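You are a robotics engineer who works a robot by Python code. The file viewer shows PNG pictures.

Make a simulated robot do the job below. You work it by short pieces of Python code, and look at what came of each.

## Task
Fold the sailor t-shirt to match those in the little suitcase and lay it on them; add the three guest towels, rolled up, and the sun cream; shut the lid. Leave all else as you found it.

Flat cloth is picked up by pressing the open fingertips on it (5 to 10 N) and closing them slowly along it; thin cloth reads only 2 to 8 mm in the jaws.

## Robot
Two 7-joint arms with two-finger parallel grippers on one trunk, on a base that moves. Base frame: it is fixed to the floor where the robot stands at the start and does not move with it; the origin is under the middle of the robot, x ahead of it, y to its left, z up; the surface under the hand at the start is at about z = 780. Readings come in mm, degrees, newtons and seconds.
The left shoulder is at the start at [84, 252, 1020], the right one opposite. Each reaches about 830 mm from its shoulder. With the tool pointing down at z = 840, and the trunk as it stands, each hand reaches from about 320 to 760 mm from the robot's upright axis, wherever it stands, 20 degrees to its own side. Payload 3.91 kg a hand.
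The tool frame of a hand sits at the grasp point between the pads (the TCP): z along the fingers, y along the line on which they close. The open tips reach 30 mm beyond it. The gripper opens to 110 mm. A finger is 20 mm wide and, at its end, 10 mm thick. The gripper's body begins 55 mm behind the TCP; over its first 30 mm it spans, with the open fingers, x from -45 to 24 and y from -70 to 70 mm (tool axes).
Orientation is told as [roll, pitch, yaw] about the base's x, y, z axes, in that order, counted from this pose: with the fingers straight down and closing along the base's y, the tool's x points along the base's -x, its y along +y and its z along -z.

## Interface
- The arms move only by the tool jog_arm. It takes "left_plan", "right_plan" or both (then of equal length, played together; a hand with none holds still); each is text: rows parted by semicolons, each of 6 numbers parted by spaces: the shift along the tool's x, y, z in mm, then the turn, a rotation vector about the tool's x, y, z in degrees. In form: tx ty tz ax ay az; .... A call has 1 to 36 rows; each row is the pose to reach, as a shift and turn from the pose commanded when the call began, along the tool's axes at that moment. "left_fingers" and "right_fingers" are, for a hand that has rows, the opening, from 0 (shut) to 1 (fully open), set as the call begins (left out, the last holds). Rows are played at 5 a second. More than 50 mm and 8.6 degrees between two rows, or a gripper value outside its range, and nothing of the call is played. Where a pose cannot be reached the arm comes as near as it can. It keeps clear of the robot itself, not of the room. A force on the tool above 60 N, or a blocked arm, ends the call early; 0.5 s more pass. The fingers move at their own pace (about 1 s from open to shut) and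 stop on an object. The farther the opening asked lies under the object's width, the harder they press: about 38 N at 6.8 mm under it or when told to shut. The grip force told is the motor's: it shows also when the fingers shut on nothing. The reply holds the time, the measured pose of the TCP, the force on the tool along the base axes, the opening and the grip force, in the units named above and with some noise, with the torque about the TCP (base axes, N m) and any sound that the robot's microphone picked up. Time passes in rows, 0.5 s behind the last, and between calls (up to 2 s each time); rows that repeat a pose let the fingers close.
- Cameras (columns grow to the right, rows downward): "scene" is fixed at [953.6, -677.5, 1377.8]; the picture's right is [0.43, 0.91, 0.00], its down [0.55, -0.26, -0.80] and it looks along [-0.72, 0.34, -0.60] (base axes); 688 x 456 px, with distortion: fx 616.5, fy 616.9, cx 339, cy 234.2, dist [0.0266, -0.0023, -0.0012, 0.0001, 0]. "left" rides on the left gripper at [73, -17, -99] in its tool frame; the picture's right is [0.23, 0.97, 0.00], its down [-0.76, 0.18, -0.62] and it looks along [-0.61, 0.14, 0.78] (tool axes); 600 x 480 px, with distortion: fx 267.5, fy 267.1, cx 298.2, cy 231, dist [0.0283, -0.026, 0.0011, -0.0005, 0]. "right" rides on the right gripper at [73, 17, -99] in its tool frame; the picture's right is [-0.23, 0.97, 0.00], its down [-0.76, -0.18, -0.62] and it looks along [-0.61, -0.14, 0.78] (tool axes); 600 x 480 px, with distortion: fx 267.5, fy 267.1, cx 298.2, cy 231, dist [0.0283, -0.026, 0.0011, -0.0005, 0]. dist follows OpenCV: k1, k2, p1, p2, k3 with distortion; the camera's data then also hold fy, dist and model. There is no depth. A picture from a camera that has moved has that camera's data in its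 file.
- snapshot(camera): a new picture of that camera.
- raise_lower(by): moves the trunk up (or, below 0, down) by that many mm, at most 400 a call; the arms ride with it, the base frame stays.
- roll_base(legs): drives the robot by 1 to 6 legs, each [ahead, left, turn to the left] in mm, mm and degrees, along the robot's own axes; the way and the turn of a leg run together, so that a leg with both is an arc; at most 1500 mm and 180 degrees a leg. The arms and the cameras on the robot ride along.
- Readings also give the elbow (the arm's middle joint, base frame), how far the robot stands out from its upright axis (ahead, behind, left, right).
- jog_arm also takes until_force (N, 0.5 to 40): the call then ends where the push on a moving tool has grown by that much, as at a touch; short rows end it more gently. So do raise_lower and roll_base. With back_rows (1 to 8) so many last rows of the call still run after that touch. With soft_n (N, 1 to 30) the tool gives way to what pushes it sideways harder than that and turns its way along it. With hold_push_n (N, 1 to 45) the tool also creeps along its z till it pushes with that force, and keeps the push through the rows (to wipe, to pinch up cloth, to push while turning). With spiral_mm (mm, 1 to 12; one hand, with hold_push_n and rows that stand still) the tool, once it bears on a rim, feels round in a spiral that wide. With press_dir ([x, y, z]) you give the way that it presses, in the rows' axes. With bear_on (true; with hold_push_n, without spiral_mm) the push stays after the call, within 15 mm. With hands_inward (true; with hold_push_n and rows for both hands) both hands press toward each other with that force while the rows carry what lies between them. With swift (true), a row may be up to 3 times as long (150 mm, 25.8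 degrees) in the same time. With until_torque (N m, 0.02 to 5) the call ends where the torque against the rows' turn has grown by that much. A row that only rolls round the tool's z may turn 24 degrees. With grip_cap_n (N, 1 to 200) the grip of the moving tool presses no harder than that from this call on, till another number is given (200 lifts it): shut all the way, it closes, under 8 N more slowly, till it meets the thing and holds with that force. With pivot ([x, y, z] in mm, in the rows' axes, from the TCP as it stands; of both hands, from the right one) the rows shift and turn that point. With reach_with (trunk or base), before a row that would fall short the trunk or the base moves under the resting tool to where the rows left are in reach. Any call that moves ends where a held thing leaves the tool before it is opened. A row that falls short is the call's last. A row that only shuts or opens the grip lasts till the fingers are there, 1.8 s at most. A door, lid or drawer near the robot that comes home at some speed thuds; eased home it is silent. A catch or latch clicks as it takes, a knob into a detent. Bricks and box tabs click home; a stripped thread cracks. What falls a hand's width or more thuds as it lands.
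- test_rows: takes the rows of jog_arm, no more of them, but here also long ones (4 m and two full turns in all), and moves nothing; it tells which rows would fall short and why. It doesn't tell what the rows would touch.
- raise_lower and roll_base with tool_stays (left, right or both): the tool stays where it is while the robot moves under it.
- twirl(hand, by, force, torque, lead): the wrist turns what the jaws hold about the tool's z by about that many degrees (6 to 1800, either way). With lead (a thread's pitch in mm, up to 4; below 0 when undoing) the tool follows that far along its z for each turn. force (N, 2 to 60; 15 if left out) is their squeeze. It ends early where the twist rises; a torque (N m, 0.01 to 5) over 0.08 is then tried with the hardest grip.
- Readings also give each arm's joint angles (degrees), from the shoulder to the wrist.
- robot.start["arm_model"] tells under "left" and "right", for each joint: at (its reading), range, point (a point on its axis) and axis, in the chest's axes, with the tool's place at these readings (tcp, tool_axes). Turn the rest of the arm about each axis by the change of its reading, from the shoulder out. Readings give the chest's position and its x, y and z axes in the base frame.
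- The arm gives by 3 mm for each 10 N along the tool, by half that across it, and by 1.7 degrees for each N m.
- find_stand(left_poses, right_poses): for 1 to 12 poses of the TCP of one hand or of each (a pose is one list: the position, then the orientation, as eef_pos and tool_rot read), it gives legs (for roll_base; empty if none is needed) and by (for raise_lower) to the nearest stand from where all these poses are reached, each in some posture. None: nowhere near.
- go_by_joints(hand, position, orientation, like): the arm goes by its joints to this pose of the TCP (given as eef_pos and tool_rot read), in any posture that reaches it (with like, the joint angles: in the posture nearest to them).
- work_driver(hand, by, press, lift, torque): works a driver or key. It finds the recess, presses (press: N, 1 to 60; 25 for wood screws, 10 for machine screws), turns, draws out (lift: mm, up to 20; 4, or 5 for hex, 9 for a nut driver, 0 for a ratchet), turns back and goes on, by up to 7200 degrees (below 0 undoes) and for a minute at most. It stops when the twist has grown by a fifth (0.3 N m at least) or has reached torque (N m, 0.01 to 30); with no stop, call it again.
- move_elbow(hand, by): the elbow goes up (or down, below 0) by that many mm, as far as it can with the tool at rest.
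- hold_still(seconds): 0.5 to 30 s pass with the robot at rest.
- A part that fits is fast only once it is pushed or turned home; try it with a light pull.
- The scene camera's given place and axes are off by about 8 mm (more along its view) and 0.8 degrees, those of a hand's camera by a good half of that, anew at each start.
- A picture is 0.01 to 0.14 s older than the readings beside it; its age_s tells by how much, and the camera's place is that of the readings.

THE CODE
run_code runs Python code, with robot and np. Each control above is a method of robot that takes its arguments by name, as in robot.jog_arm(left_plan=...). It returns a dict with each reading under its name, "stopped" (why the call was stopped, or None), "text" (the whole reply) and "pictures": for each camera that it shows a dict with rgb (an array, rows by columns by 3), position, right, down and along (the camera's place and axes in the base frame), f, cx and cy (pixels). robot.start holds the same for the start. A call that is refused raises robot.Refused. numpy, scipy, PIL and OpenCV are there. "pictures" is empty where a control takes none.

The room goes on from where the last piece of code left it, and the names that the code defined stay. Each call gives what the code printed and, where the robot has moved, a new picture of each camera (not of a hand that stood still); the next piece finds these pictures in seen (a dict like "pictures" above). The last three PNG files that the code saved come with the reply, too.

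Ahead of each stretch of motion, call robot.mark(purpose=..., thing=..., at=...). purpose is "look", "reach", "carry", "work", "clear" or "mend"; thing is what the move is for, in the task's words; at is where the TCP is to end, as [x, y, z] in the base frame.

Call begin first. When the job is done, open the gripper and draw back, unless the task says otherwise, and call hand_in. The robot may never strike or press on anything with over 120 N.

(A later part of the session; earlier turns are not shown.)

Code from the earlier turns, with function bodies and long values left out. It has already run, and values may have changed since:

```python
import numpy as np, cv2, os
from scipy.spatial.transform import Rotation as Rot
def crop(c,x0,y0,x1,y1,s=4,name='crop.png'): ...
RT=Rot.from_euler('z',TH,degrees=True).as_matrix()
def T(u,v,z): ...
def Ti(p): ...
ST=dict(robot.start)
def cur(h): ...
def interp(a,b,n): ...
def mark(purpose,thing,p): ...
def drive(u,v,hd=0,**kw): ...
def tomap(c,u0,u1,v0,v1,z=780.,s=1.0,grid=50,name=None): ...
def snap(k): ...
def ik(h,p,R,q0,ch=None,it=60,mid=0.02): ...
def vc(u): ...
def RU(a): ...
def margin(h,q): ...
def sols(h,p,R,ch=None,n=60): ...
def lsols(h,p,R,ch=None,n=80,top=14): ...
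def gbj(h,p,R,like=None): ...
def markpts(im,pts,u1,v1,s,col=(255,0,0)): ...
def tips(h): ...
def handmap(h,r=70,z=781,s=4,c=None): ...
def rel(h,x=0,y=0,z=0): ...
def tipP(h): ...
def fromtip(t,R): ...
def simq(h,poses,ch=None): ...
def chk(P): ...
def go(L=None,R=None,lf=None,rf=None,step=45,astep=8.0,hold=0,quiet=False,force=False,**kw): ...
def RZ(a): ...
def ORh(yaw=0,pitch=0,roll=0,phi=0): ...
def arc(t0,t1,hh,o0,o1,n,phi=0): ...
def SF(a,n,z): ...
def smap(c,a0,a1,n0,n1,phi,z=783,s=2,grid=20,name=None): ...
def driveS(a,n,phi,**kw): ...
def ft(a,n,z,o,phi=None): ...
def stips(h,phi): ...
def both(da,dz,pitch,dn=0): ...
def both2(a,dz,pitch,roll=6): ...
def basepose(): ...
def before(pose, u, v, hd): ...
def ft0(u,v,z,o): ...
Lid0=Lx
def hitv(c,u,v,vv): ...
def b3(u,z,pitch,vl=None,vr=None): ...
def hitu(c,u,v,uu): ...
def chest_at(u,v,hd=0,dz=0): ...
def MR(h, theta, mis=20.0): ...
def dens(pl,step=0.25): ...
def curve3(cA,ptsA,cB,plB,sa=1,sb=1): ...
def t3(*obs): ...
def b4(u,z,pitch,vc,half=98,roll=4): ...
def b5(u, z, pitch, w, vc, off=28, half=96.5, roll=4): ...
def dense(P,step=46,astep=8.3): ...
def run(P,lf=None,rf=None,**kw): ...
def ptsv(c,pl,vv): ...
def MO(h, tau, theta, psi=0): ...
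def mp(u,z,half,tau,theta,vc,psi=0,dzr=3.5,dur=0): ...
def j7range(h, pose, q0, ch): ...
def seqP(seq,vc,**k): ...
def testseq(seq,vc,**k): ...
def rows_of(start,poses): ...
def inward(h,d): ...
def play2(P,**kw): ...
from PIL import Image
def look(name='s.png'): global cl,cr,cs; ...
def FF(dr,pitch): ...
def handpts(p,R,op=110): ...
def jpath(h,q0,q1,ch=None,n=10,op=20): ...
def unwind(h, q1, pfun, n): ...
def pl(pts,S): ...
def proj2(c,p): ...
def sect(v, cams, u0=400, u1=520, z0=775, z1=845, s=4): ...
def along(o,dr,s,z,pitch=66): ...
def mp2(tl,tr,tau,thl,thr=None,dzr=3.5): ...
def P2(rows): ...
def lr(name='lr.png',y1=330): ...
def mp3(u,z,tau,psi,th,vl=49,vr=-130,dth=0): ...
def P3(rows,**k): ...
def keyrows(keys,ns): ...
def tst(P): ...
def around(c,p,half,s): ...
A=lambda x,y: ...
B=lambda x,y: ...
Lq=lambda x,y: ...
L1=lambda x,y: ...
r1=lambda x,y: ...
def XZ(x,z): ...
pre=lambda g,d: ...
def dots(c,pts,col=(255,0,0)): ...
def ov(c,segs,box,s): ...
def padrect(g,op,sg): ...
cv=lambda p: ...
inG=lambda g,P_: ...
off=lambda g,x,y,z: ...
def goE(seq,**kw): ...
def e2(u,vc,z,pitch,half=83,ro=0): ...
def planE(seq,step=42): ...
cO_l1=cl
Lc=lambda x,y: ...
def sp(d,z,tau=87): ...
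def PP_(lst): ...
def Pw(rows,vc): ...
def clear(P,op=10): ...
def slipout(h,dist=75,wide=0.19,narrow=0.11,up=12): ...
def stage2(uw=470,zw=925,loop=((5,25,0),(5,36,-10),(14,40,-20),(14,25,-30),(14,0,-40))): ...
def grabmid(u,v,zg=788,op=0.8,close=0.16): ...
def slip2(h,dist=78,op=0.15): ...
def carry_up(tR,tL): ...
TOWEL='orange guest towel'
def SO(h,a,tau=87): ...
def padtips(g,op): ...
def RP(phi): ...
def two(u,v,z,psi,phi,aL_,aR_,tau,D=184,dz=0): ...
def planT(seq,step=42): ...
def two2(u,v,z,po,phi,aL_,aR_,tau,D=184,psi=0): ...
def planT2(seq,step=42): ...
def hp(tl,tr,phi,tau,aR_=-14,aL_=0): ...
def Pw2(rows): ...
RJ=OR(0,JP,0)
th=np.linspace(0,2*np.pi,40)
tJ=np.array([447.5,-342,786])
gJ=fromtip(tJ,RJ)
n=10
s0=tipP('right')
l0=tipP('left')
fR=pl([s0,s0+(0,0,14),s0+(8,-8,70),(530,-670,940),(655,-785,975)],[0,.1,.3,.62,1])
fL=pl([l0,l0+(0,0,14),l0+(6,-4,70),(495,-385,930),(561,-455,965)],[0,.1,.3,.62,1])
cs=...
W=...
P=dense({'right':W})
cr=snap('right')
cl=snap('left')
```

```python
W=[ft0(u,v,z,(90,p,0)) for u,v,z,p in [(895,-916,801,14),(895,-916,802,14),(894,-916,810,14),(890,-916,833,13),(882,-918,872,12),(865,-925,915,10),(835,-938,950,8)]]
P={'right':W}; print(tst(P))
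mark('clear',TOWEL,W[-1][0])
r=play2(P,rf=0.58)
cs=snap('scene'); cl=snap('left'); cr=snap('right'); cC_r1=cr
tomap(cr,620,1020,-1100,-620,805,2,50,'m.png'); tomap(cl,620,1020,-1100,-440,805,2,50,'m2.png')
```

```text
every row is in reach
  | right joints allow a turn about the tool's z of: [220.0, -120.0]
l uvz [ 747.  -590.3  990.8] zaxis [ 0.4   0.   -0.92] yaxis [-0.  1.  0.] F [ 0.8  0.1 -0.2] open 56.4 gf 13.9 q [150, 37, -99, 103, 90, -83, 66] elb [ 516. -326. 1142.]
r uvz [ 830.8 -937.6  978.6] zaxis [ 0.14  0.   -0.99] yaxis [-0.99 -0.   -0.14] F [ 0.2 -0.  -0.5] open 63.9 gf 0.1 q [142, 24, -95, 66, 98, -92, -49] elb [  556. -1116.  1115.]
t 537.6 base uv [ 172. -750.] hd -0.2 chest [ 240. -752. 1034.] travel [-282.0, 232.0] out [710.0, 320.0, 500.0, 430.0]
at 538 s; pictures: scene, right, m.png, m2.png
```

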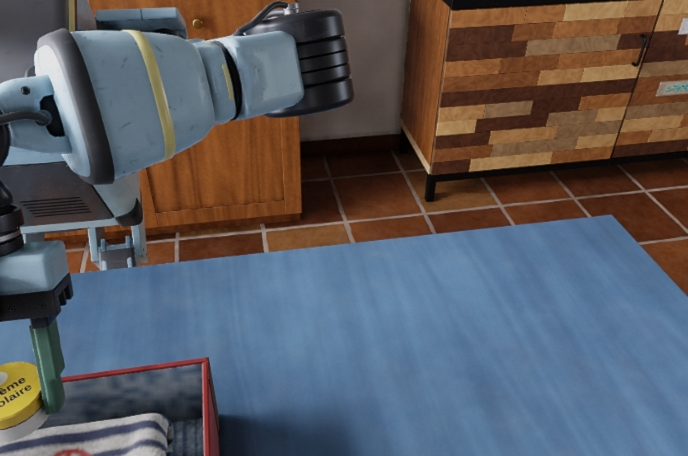

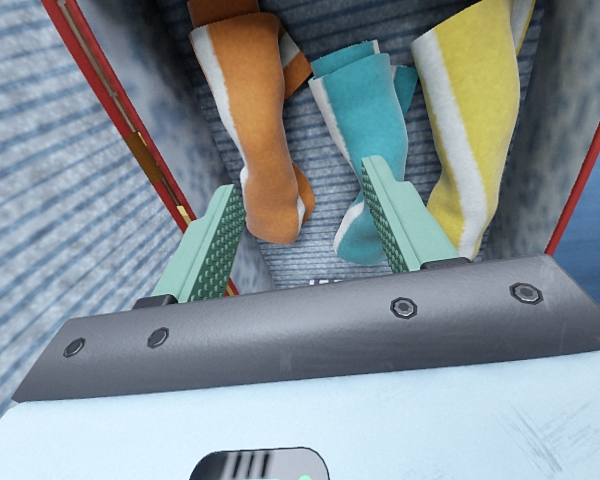

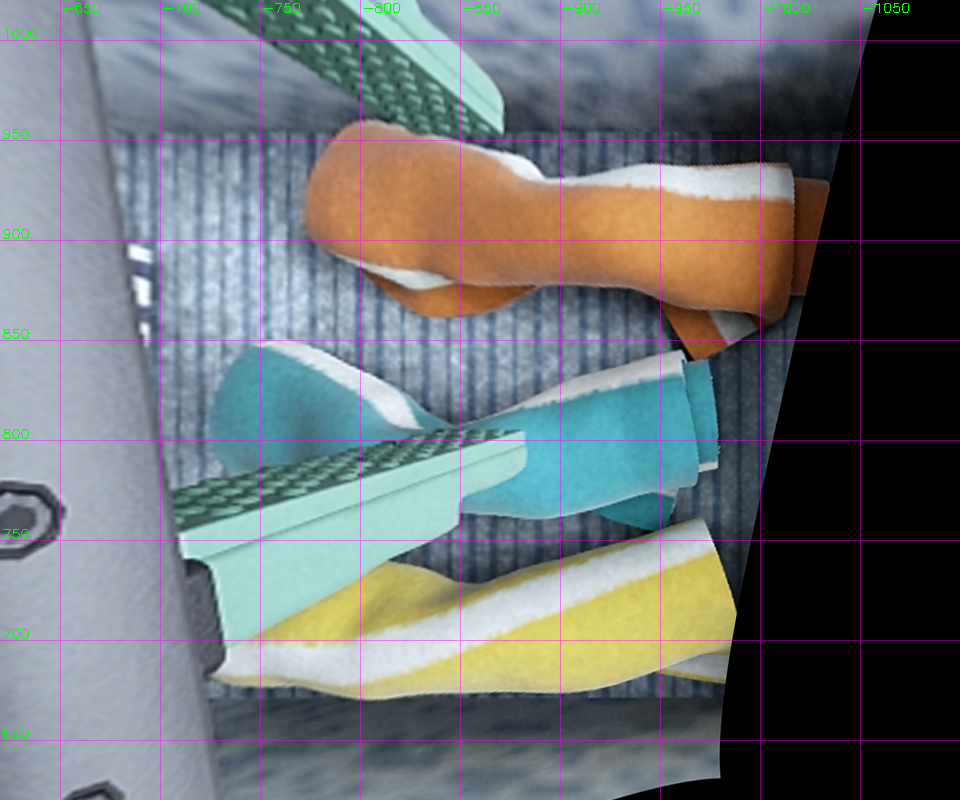

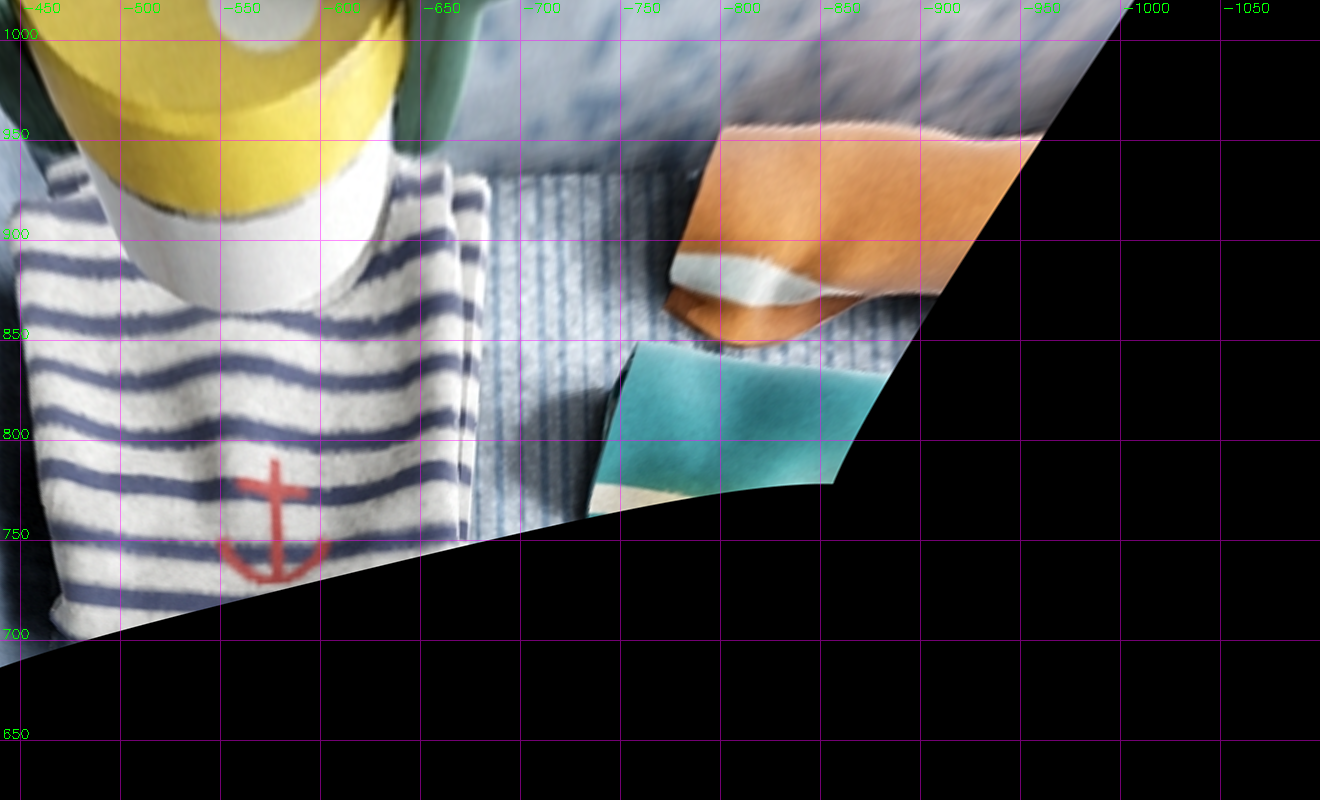

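```python
names=[k for k,v in globals().items() if isinstance(v,dict) and 'rgb' in v and 'position' in v]
def vis(c,p):
    d=T(*p)-np.array(c['position'])
    if d@np.array(c['along'])<=0.3*np.linalg.norm(d): return None
    x,y=proj2(c,p); H,W=c['rgb'].shape[:2]
    return (round(x),round(y),round(np.linalg.norm(d))) if 0<x<W and 0<y<H else None
for k in names:
    c=globals()[k]; a=vis(c,(1036,-763,1180)); b=vis(c,(649,-763,870))
    if a: print(k,Ti(c['position']).round(),'tab',a,'front',b)
```

```text
Lid0 [244.  14. 952.] tab (469, 378, 1133) front (323, 357, 880)
cO_l1 [ 476. -586. 1259.] tab (479, 168, 593) front (193, 83, 461)
at 538 s; pictures: none, as the robot has not moved
```

```python
Image.fromarray(Lid0['rgb']).resize((1200,960),Image.LANCZOS).save('a.png')
Image.fromarray(cO_l1['rgb']).resize((1200,960),Image.LANCZOS).save('b.png')
a=around(Lid0,(1036,-763,1170),110,700); b=around(cO_l1,(1036,-763,1170),70,700)
Image.fromarray(np.hstack([np.array(a),np.array(b)])).save('c.png')
```

```text
crop origin 439 348 scale 13.462
crop origin 443 134 scale 11.29
at 538 s; pictures: a.png, b.png, c.png
```

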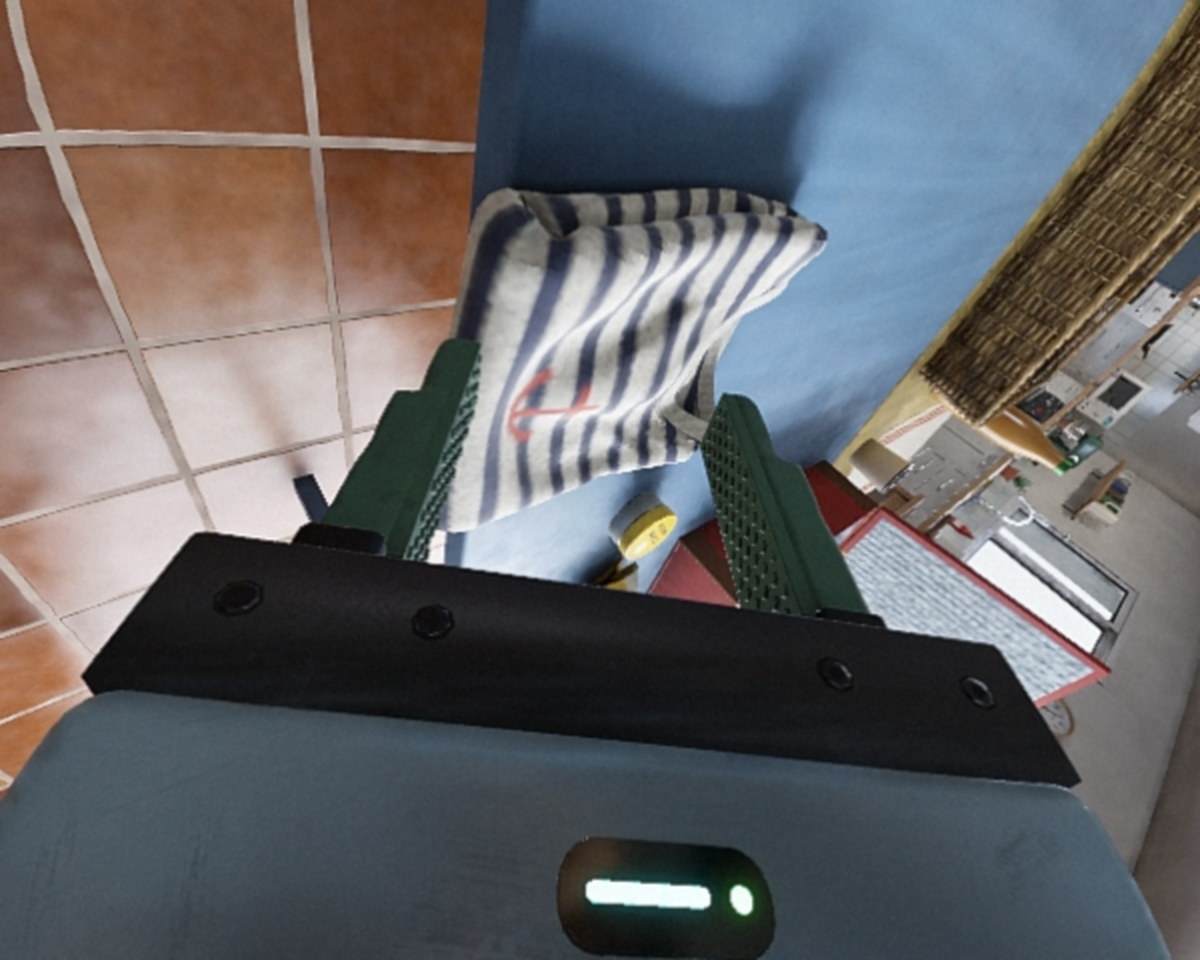

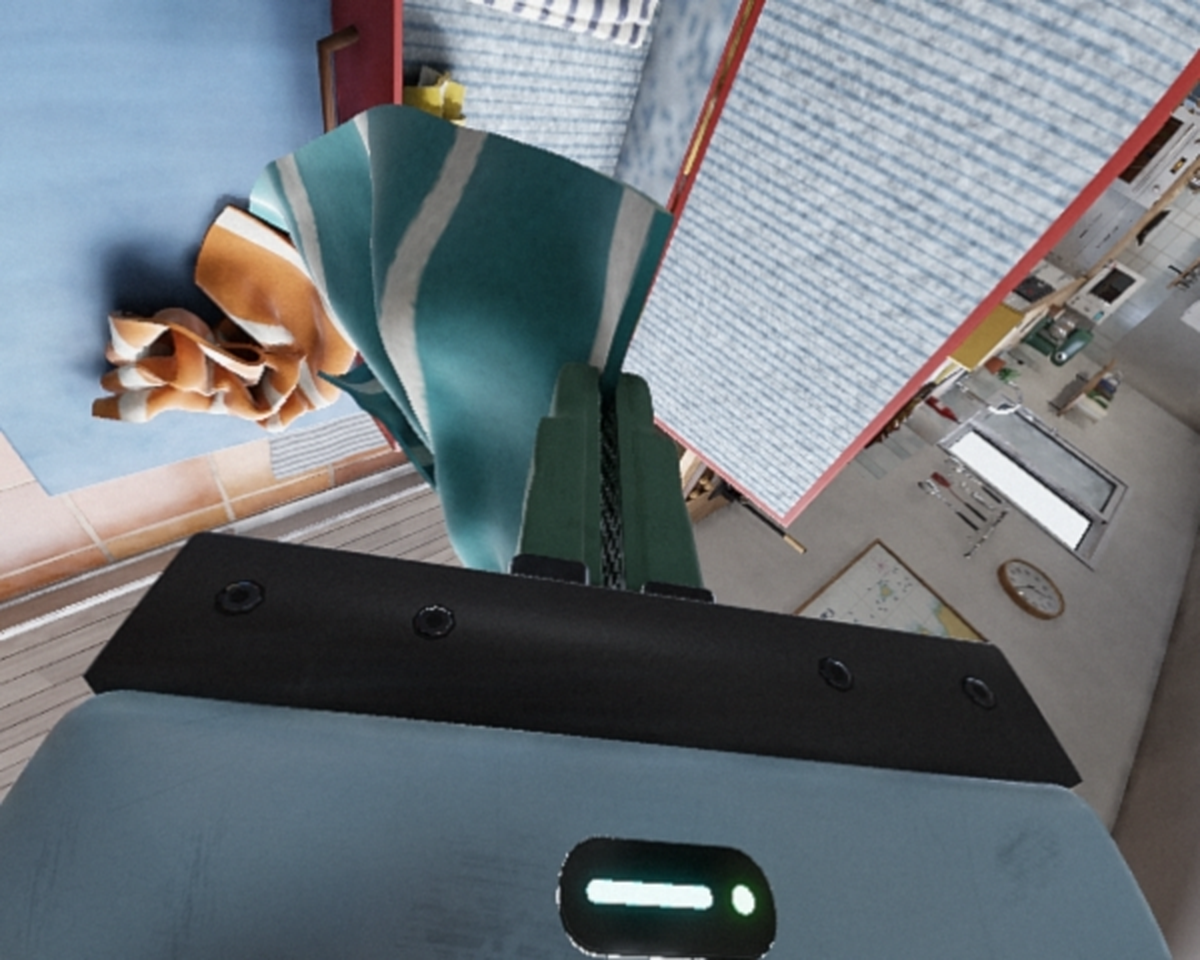

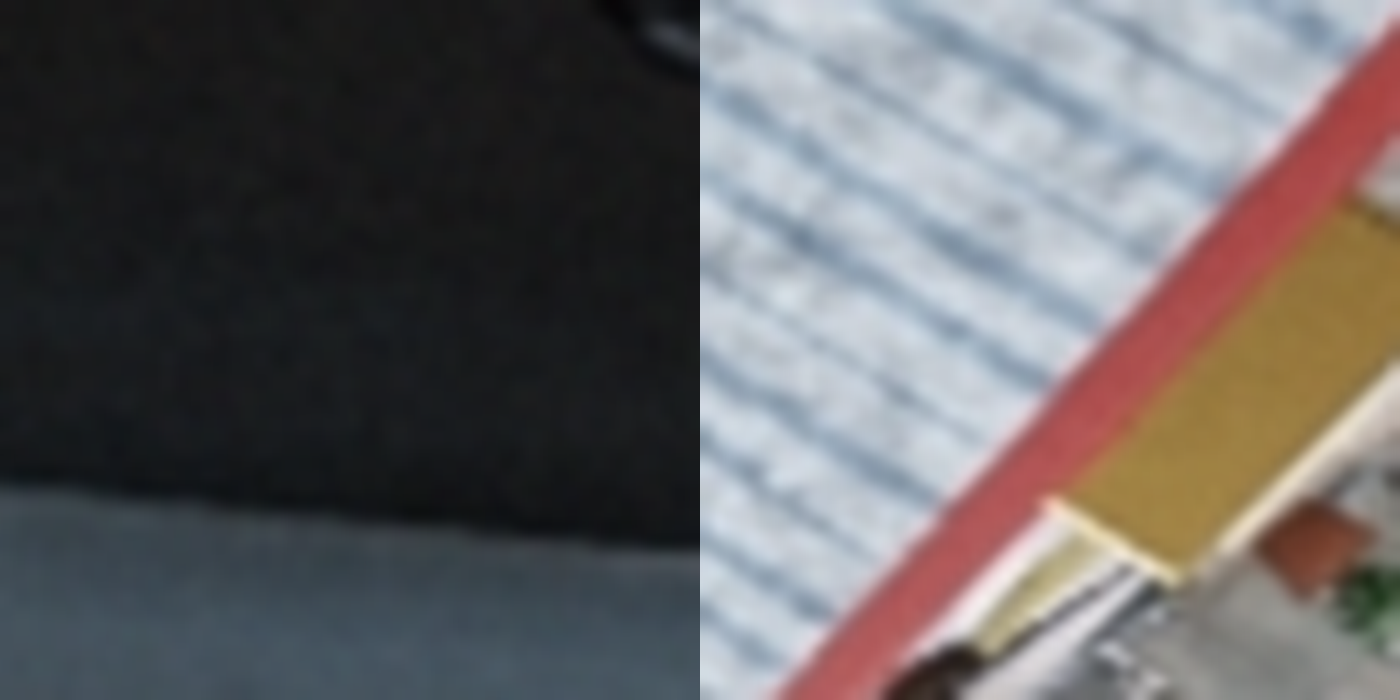

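```python
def CG(yaw,phi,down=0):
    # right hand at the lid's side edge: fingers level, yawed to the left; closing axis follows the lid's normal; camera toward the hinge
    y=np.radians(yaw); d=np.radians(down); f=np.array([np.cos(y)*np.cos(d),np.sin(y)*np.cos(d),-np.sin(d)]); p=np.radians(phi)
    n=np.array([np.sin(p),0,np.cos(p)]); c=n-(n@f)*f; c/=np.linalg.norm(c); x=np.cross(c,f)
    if x@np.array([np.cos(p),0,-np.sin(p)])<0: x=-x
    return RT@np.column_stack([x,np.cross(f,x),f])
Rg=CG(42,100); print((RT.T@Rg).round(2))
gG=fromtip((1008,-1042,1065),Rg); pG_=pre(gG,75)
n=12
fL=pl([tipP('left'),(840,-680,945),(895,-730,895),(910,-734,840),(912,-734,812)],[0,.36,.64,.88,1])
PL=[fromtip(fL(k/n),RJ) for k in range(1,n+1)]
t0=tipP('right'); t1=Ti(pG_[0]+Rg[:,2]*30); fR=pl([t0,(870,-1030,1010),t1],[0,.5,1])
Rs=[x[1] for x in interp(cur('right'),pG_,n)]
PR=[fromtip(fR(k/n),Rs[k-1]) for k in range(1,n+1)]
P={'left':PL,'right':PR}; print(np.degrees(Rot.from_matrix(cur('right')[1].T@Rg).magnitude())/n,t1); print(tst(P)); clear(P,57)
print(tst({'right':PR+interp(pG_,gG,4)})); print(simq('right',PR+[gG])[-2:]); print(simq('left',PL)[-1])
```

```text
[[-0.17 -0.65  0.74]
 [ 0.19  0.72  0.67]
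 [-0.97  0.25  0.  ]]
8.660537148898838 [  952.26413809 -1092.18479548  1065.        ]
every row is in reach
left low [955, 951, 947, 942, 931, 916, 901, 885, 866, 847, 827, 808] over case [955, 950, 946, 942, 930, 915, 901, 884, 865, 846, 827, 807]
right low [951, 960, 968, 978, 988, 998, 1008, 1008, 998, 989, 983, 978] over case [951, 959, 968, 977, 987, 998, 1008, 1008, 998, 989, 982, 977]
every row is in reach
[([113, 49, -58, 60, 142, -39, -50], np.float64(0.0), [489.0, -1241.0, 992.0], [789.0, -1239.0, 1065.0]), ([118, 35, -59, 42, 140, -42, -55], np.float64(0.0), [542.0, -1174.0, 1005.0], [845.0, -1189.0, 1065.0])]
([129, -1, -103, 46, 84, -67, 51], np.float64(0.0), [589.0, -534.0, 1041.0], [822.0, -734.0, 1013.0])
at 538 s; pictures: scene
```

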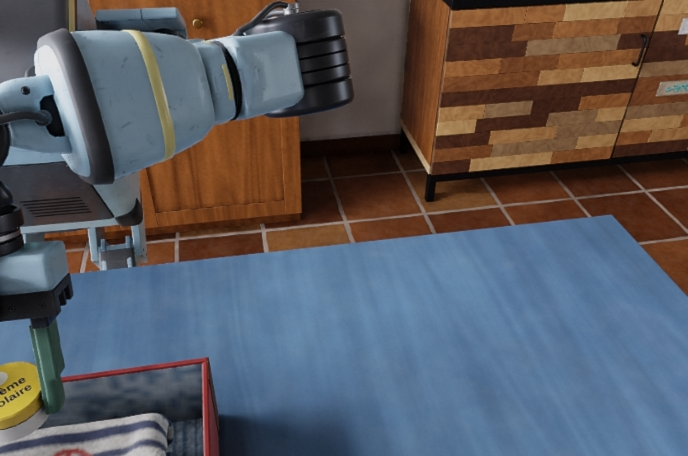

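```python
n=13
fL=pl([tipP('left'),(835,-675,945),(892,-728,895),(909,-734,845)],[0,.42,.76,1])
PL=[fromtip(fL(k/n),RJ) for k in range(1,n+1)]
Rs=[x[1] for x in interp(cur('right'),pG_,n)]
PR=[fromtip(fR(k/n),Rs[k-1]) for k in range(1,n+1)]
mark('carry','sun cream',fromtip((912,-734,795),RJ)[0])
r=play2({'left':PL,'right':PR},rf=0.52)
cs=snap('scene'); cl=snap('left'); cr=snap('right'); cLid_r1=cr
gP=fromtip((912,-734,795),RJ)
circ=[(907+29*np.cos(t),-734+29*np.sin(t),786) for t in th]
Image.fromarray(ov(cl,[(circ,(255,0,0))]+[(x,(255,0,0)) for x in padtips(gP,57)],(130,0,480,280),3)).save('a.png')
Image.fromarray(cr['rgb']).resize((1200,960),Image.LANCZOS).save('b.png')
```

```text
| left joints allow a turn about the tool's z of: [220.0, -120.0]
  | right joints allow a turn about the tool's z of: [230.0, -130.0]
l uvz [ 896.2 -734.4  872.9] zaxis [ 0.41 -0.   -0.91] yaxis [ 0.  1. -0.] F [ 0.7  0.1 -0.1] open 56.4 gf 13.8 q [132, 0, -102, 48, 85, -70, 51] elb [ 588. -530. 1060.]
r uvz [  928.3 -1112.9  1064.7] zaxis [ 0.74  0.67 -0.  ] yaxis [-0.65  0.72  0.26] F [-0.  -0.6  0.3] open 57.1 gf 0.1 q [113, 50, -59, 60, 142, -39, -49] elb [  487. -1242.   992.]
t 541.3 base uv [ 172. -750.] hd -0.2 chest [ 239. -752. 1033.] travel [-282.0, 232.0] out [810.0, 320.0, 310.0, 560.0]
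at 541 s; pictures: scene, right, left, a.png, b.png
```

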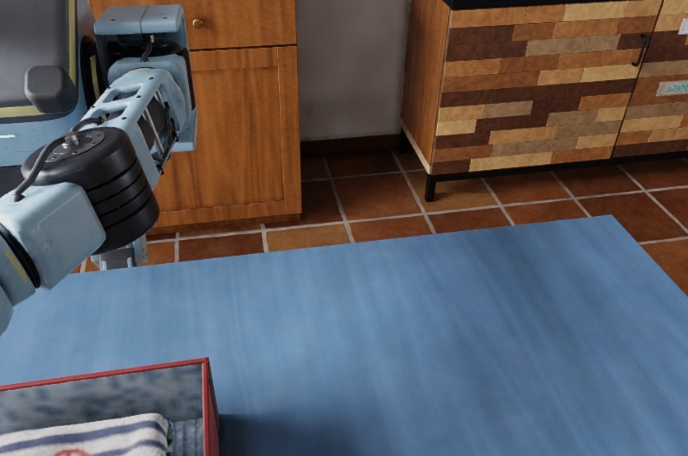

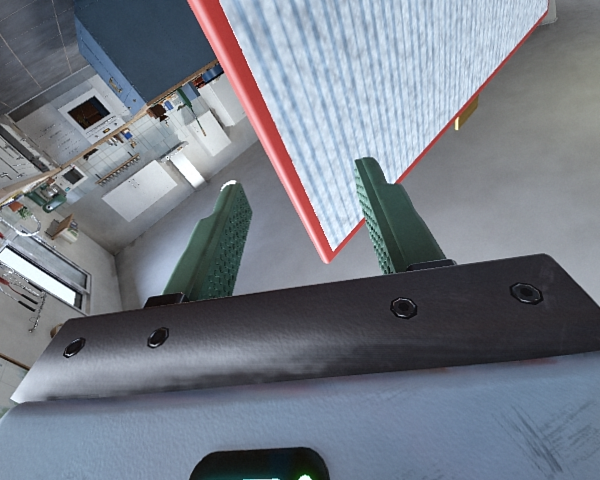

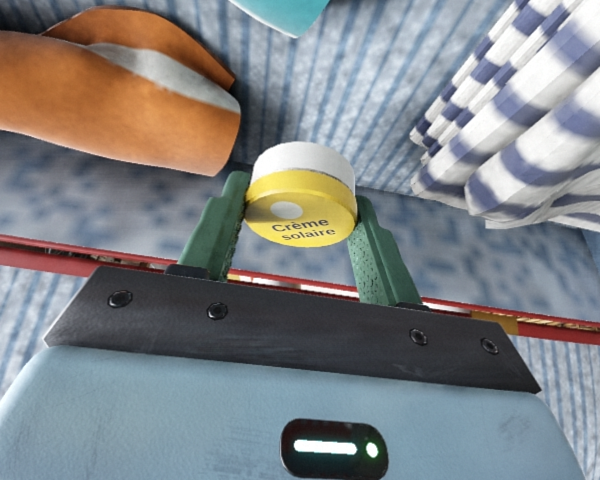

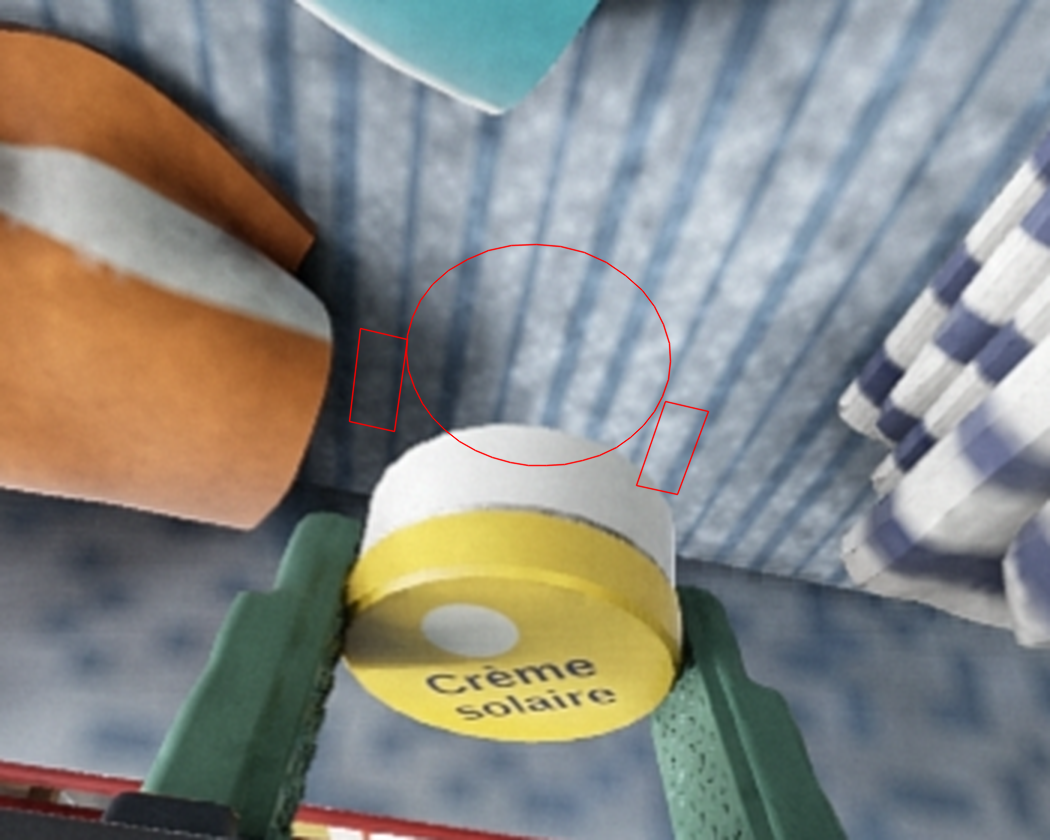

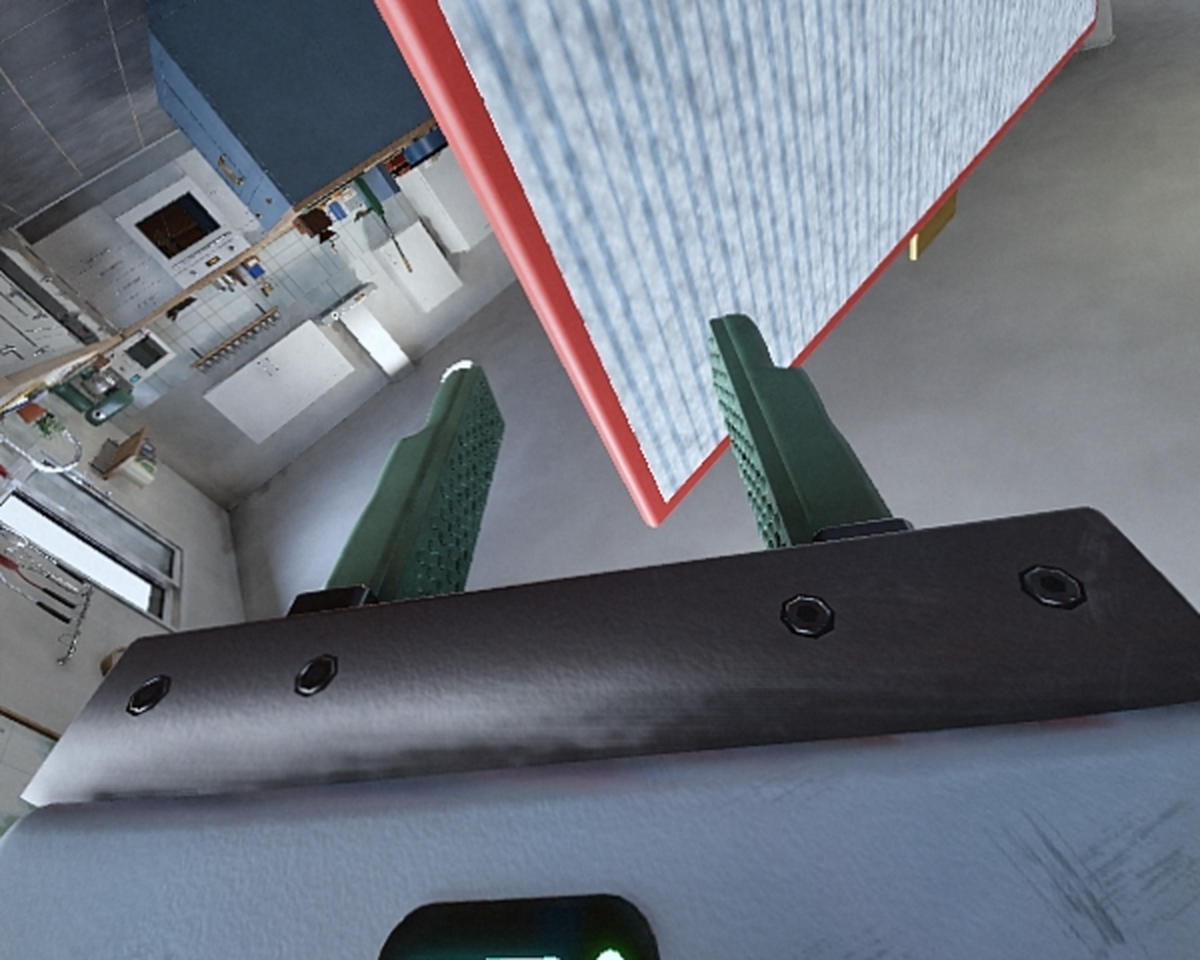

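```python
cJ_l1=cl
W=[fromtip(t,RJ) for t in [(911,-726,832),(912,-724,816),(912,-724,805)]]
r=play2({'left':W},quiet=True)
r=play2({'left':[fromtip((912,-724,z),RJ) for z in (802,799,797,795,793,791,789,787)]},until_force=2)
print(tipP('left'))
cl=snap('left')
```

```text
| left joints allow a turn about the tool's z of: [220.0, -120.0]
  | left joints allow a turn about the tool's z of: [220.0, -120.0]
  | stopped in row 7 (left hand): the force on the tool changed by as much as was asked; the commanded pose now lies on the row's line, as far along as the tool got
STOPPED: stopped in row 7 (left hand): the force on the tool changed by as much as was asked; the commanded pose now lies on the row's line, as far along as the tool got
l uvz [ 900.6 -723.6  820.5] zaxis [ 0.41  0.   -0.91] yaxis [-0.  1.  0.] F [0.8 0.  0.9] open 56.4 gf 14.3 q [127, 1, -103, 48, 82, -66, 51] elb [ 590. -524. 1030.]
r uvz [  928.3 -1113.   1064.4] zaxis [ 0.74  0.67 -0.  ] yaxis [-0.65  0.72  0.26] F [-0.1 -0.5  0.4] open 57.1 gf 0.1 q [113, 50, -59, 60, 142, -39, -49] elb [  487. -1242.   991.]
t 544.4 base uv [ 172. -750.] hd -0.2 chest [ 239. -752. 1033.] travel [-282.0, 232.0] out [810.0, 320.0, 310.0, 560.0]
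[ 912.89556468 -723.62208365  793.13639651]
at 544 s; pictures: scene, left
```

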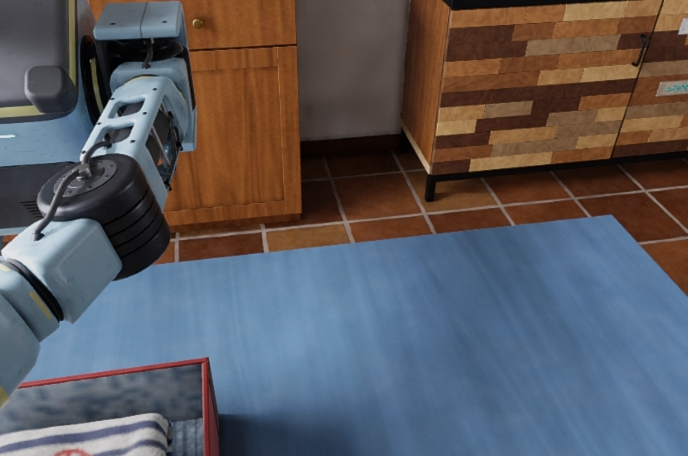

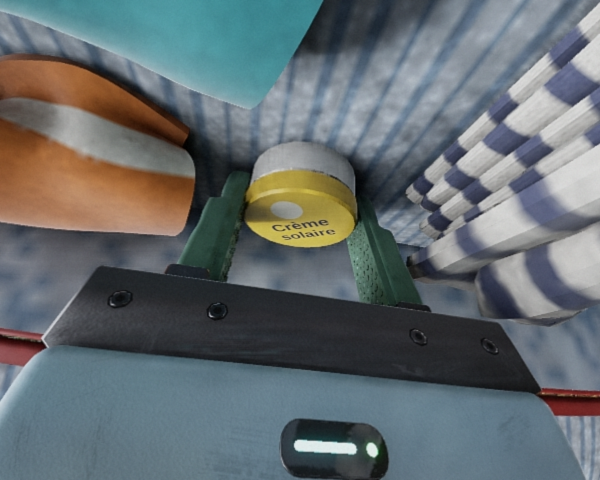

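```python
W=[fromtip(t,RJ) for t in [(912,-724,793.5),(912,-724,794),(911,-724,799),(906,-724,822),(894,-724,860),(868,-724,898),(832,-724,930),(792,-724,958),(750,-724,982),(706,-724,1000)]]
P={'left':W}; print(tst(P))
mark('clear','sun cream',W[-1][0])
r=play2(P,lf=0.61,grip_cap_n=200)
cs=snap('scene'); cl=snap('left'); cr=snap('right'); cFin_l=cl
Image.fromarray(cl['rgb']).resize((1200,960),Image.LANCZOS).save('a.png')
tomap(cl,620,1020,-1100,-440,805,2,50,'m.png')
```

```text
every row is in reach
  | left joints allow a turn about the tool's z of: [250.0, -90.0]
l uvz [ 692.9 -723.2 1027.5] zaxis [ 0.41 -0.   -0.91] yaxis [ 0.  1. -0.] F [1.1 0.  0.7] open 67.7 gf 0.0 q [153, 19, -92, 100, 94, -88, 82] elb [ 544. -423. 1175.]
r uvz [  928.4 -1113.   1064.3] zaxis [ 0.74  0.67 -0.  ] yaxis [-0.65  0.72  0.26] F [-0.3 -0.2  0. ] open 57.1 gf 0.1 q [113, 50, -59, 60, 142, -39, -50] elb [  487. -1242.   992.]
t 546.9 base uv [ 172. -750.] hd -0.2 chest [ 239. -752. 1034.] travel [-282.0, 232.0] out [810.0, 320.0, 380.0, 560.0]
at 547 s; pictures: scene, left, a.png, m.png
```

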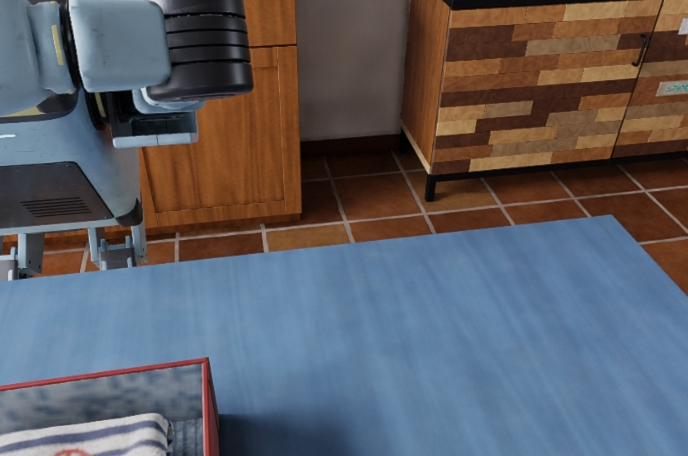

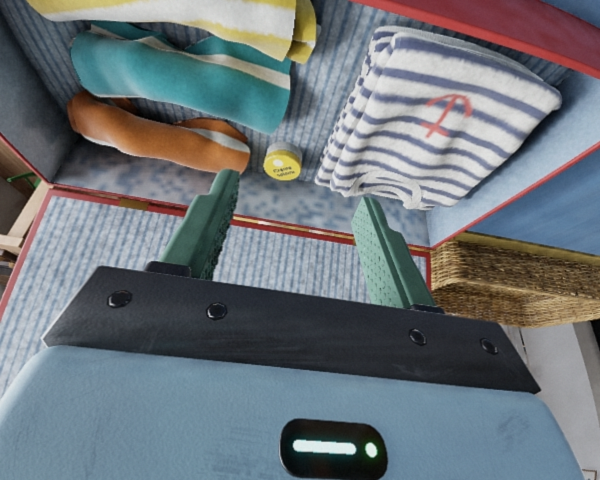

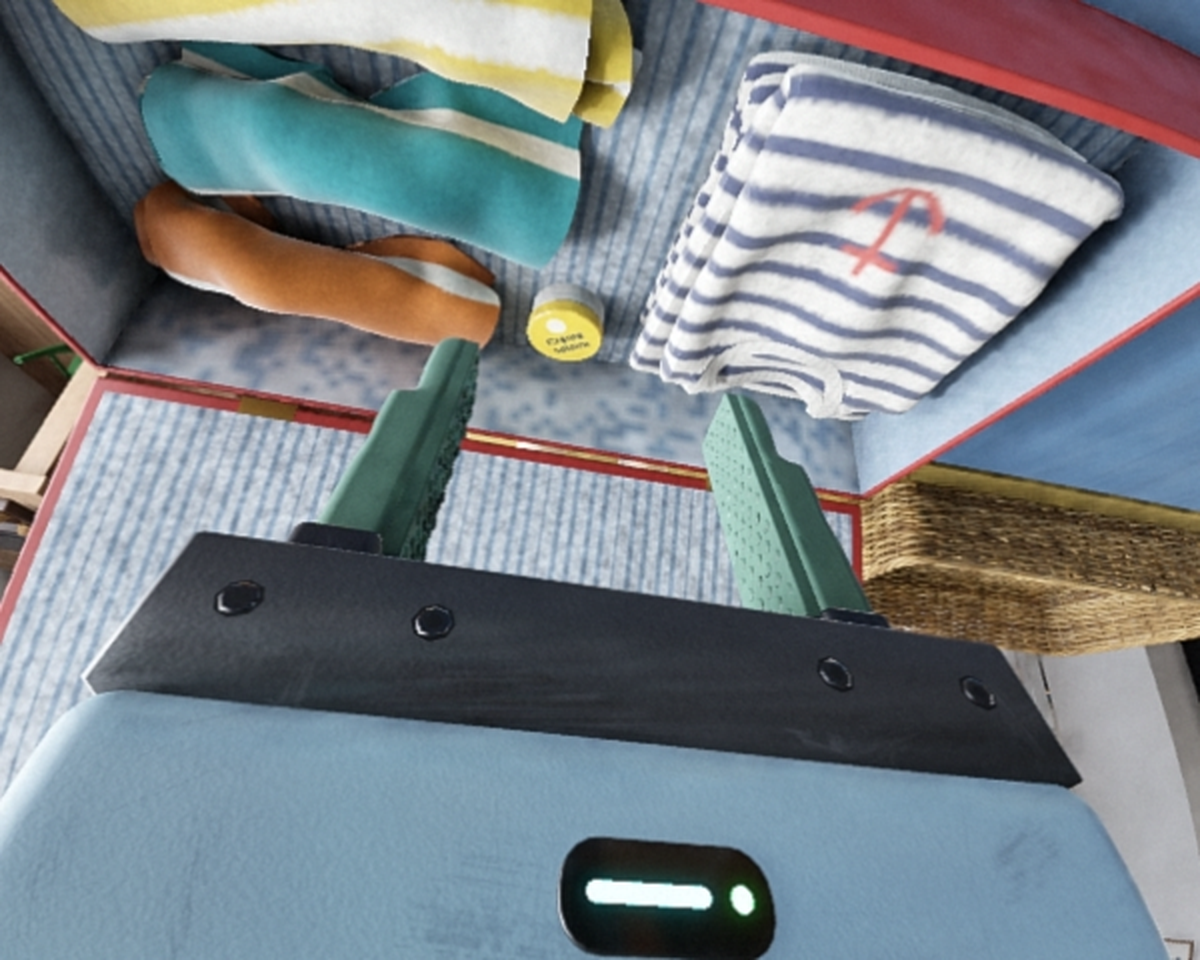

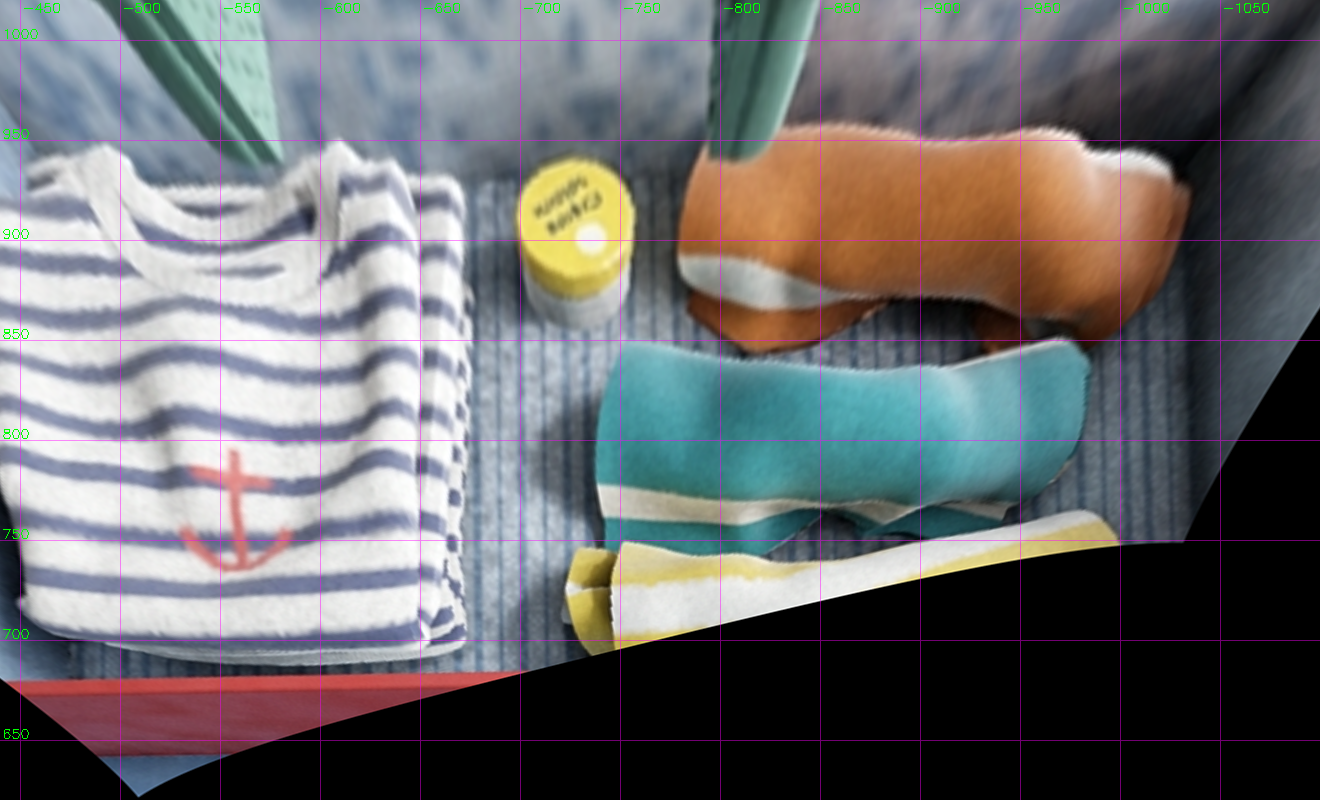

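```python
c1=cLid_r1
print('top right',t3((c1,330,261),(cO_l1,392.5,262)))
print('top left',t3((c1,548,12),(Lid0,555,335)))
print('tab top R',t3((c1,457,129.5),(cO_l1,485,185.5)),'base R',t3((c1,457,117),(cO_l1,474,178.5)))
print('tab top L',t3((c1,478,104),(cO_l1,511,160)),'base L',t3((c1,479,94),(cO_l1,501.5,151)))
for p in [(329,262),(300,205),(260,128),(220,52),(195,5)]: print('side edge',p,hitv(c1,*p,-1075))
for p in [(51,185),(25,245),(3,305)]: print('left cam side edge',p,hitv(cFin_l,*p,-1075))
crop(c1,430,80,500,145,12,'a.png'); crop(cFin_l,0,130,170,260,7,'b.png'); crop(c1,280,190,380,280,9,'c.png')
```

```text
top right (array([ 1029.9, -1061.7,  1187. ]), 7.0)
top left (array([1028.9, -445.8, 1182.4]), 4.0)
tab top R (array([1035.6, -784.1, 1210.9]), 3.8) base R (array([1032.4, -784.7, 1190.4]), 4.9)
tab top L (array([1032.6, -726.2, 1209. ]), 1.6) base L (array([1030.3, -723.7, 1191.8]), 4.3)
side edge (329, 262) [ 1010.  -1075.   1175.2]
side edge (300, 205) [  998.9 -1075.   1101.4]
side edge (260, 128) [  990.3 -1075.   1037.8]
side edge (220, 52) [  985.1 -1075.    996.2]
side edge (195, 5) [  982.8 -1075.    976.4]
left cam side edge (51, 185) [  995.6 -1075.    863.4]
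left cam side edge (25, 245) [ 1014.8 -1075.    959.4]
left cam side edge (3, 305) [ 1035.8 -1075.   1043.5]
at 547 s; pictures: a.png, b.png, c.png
```

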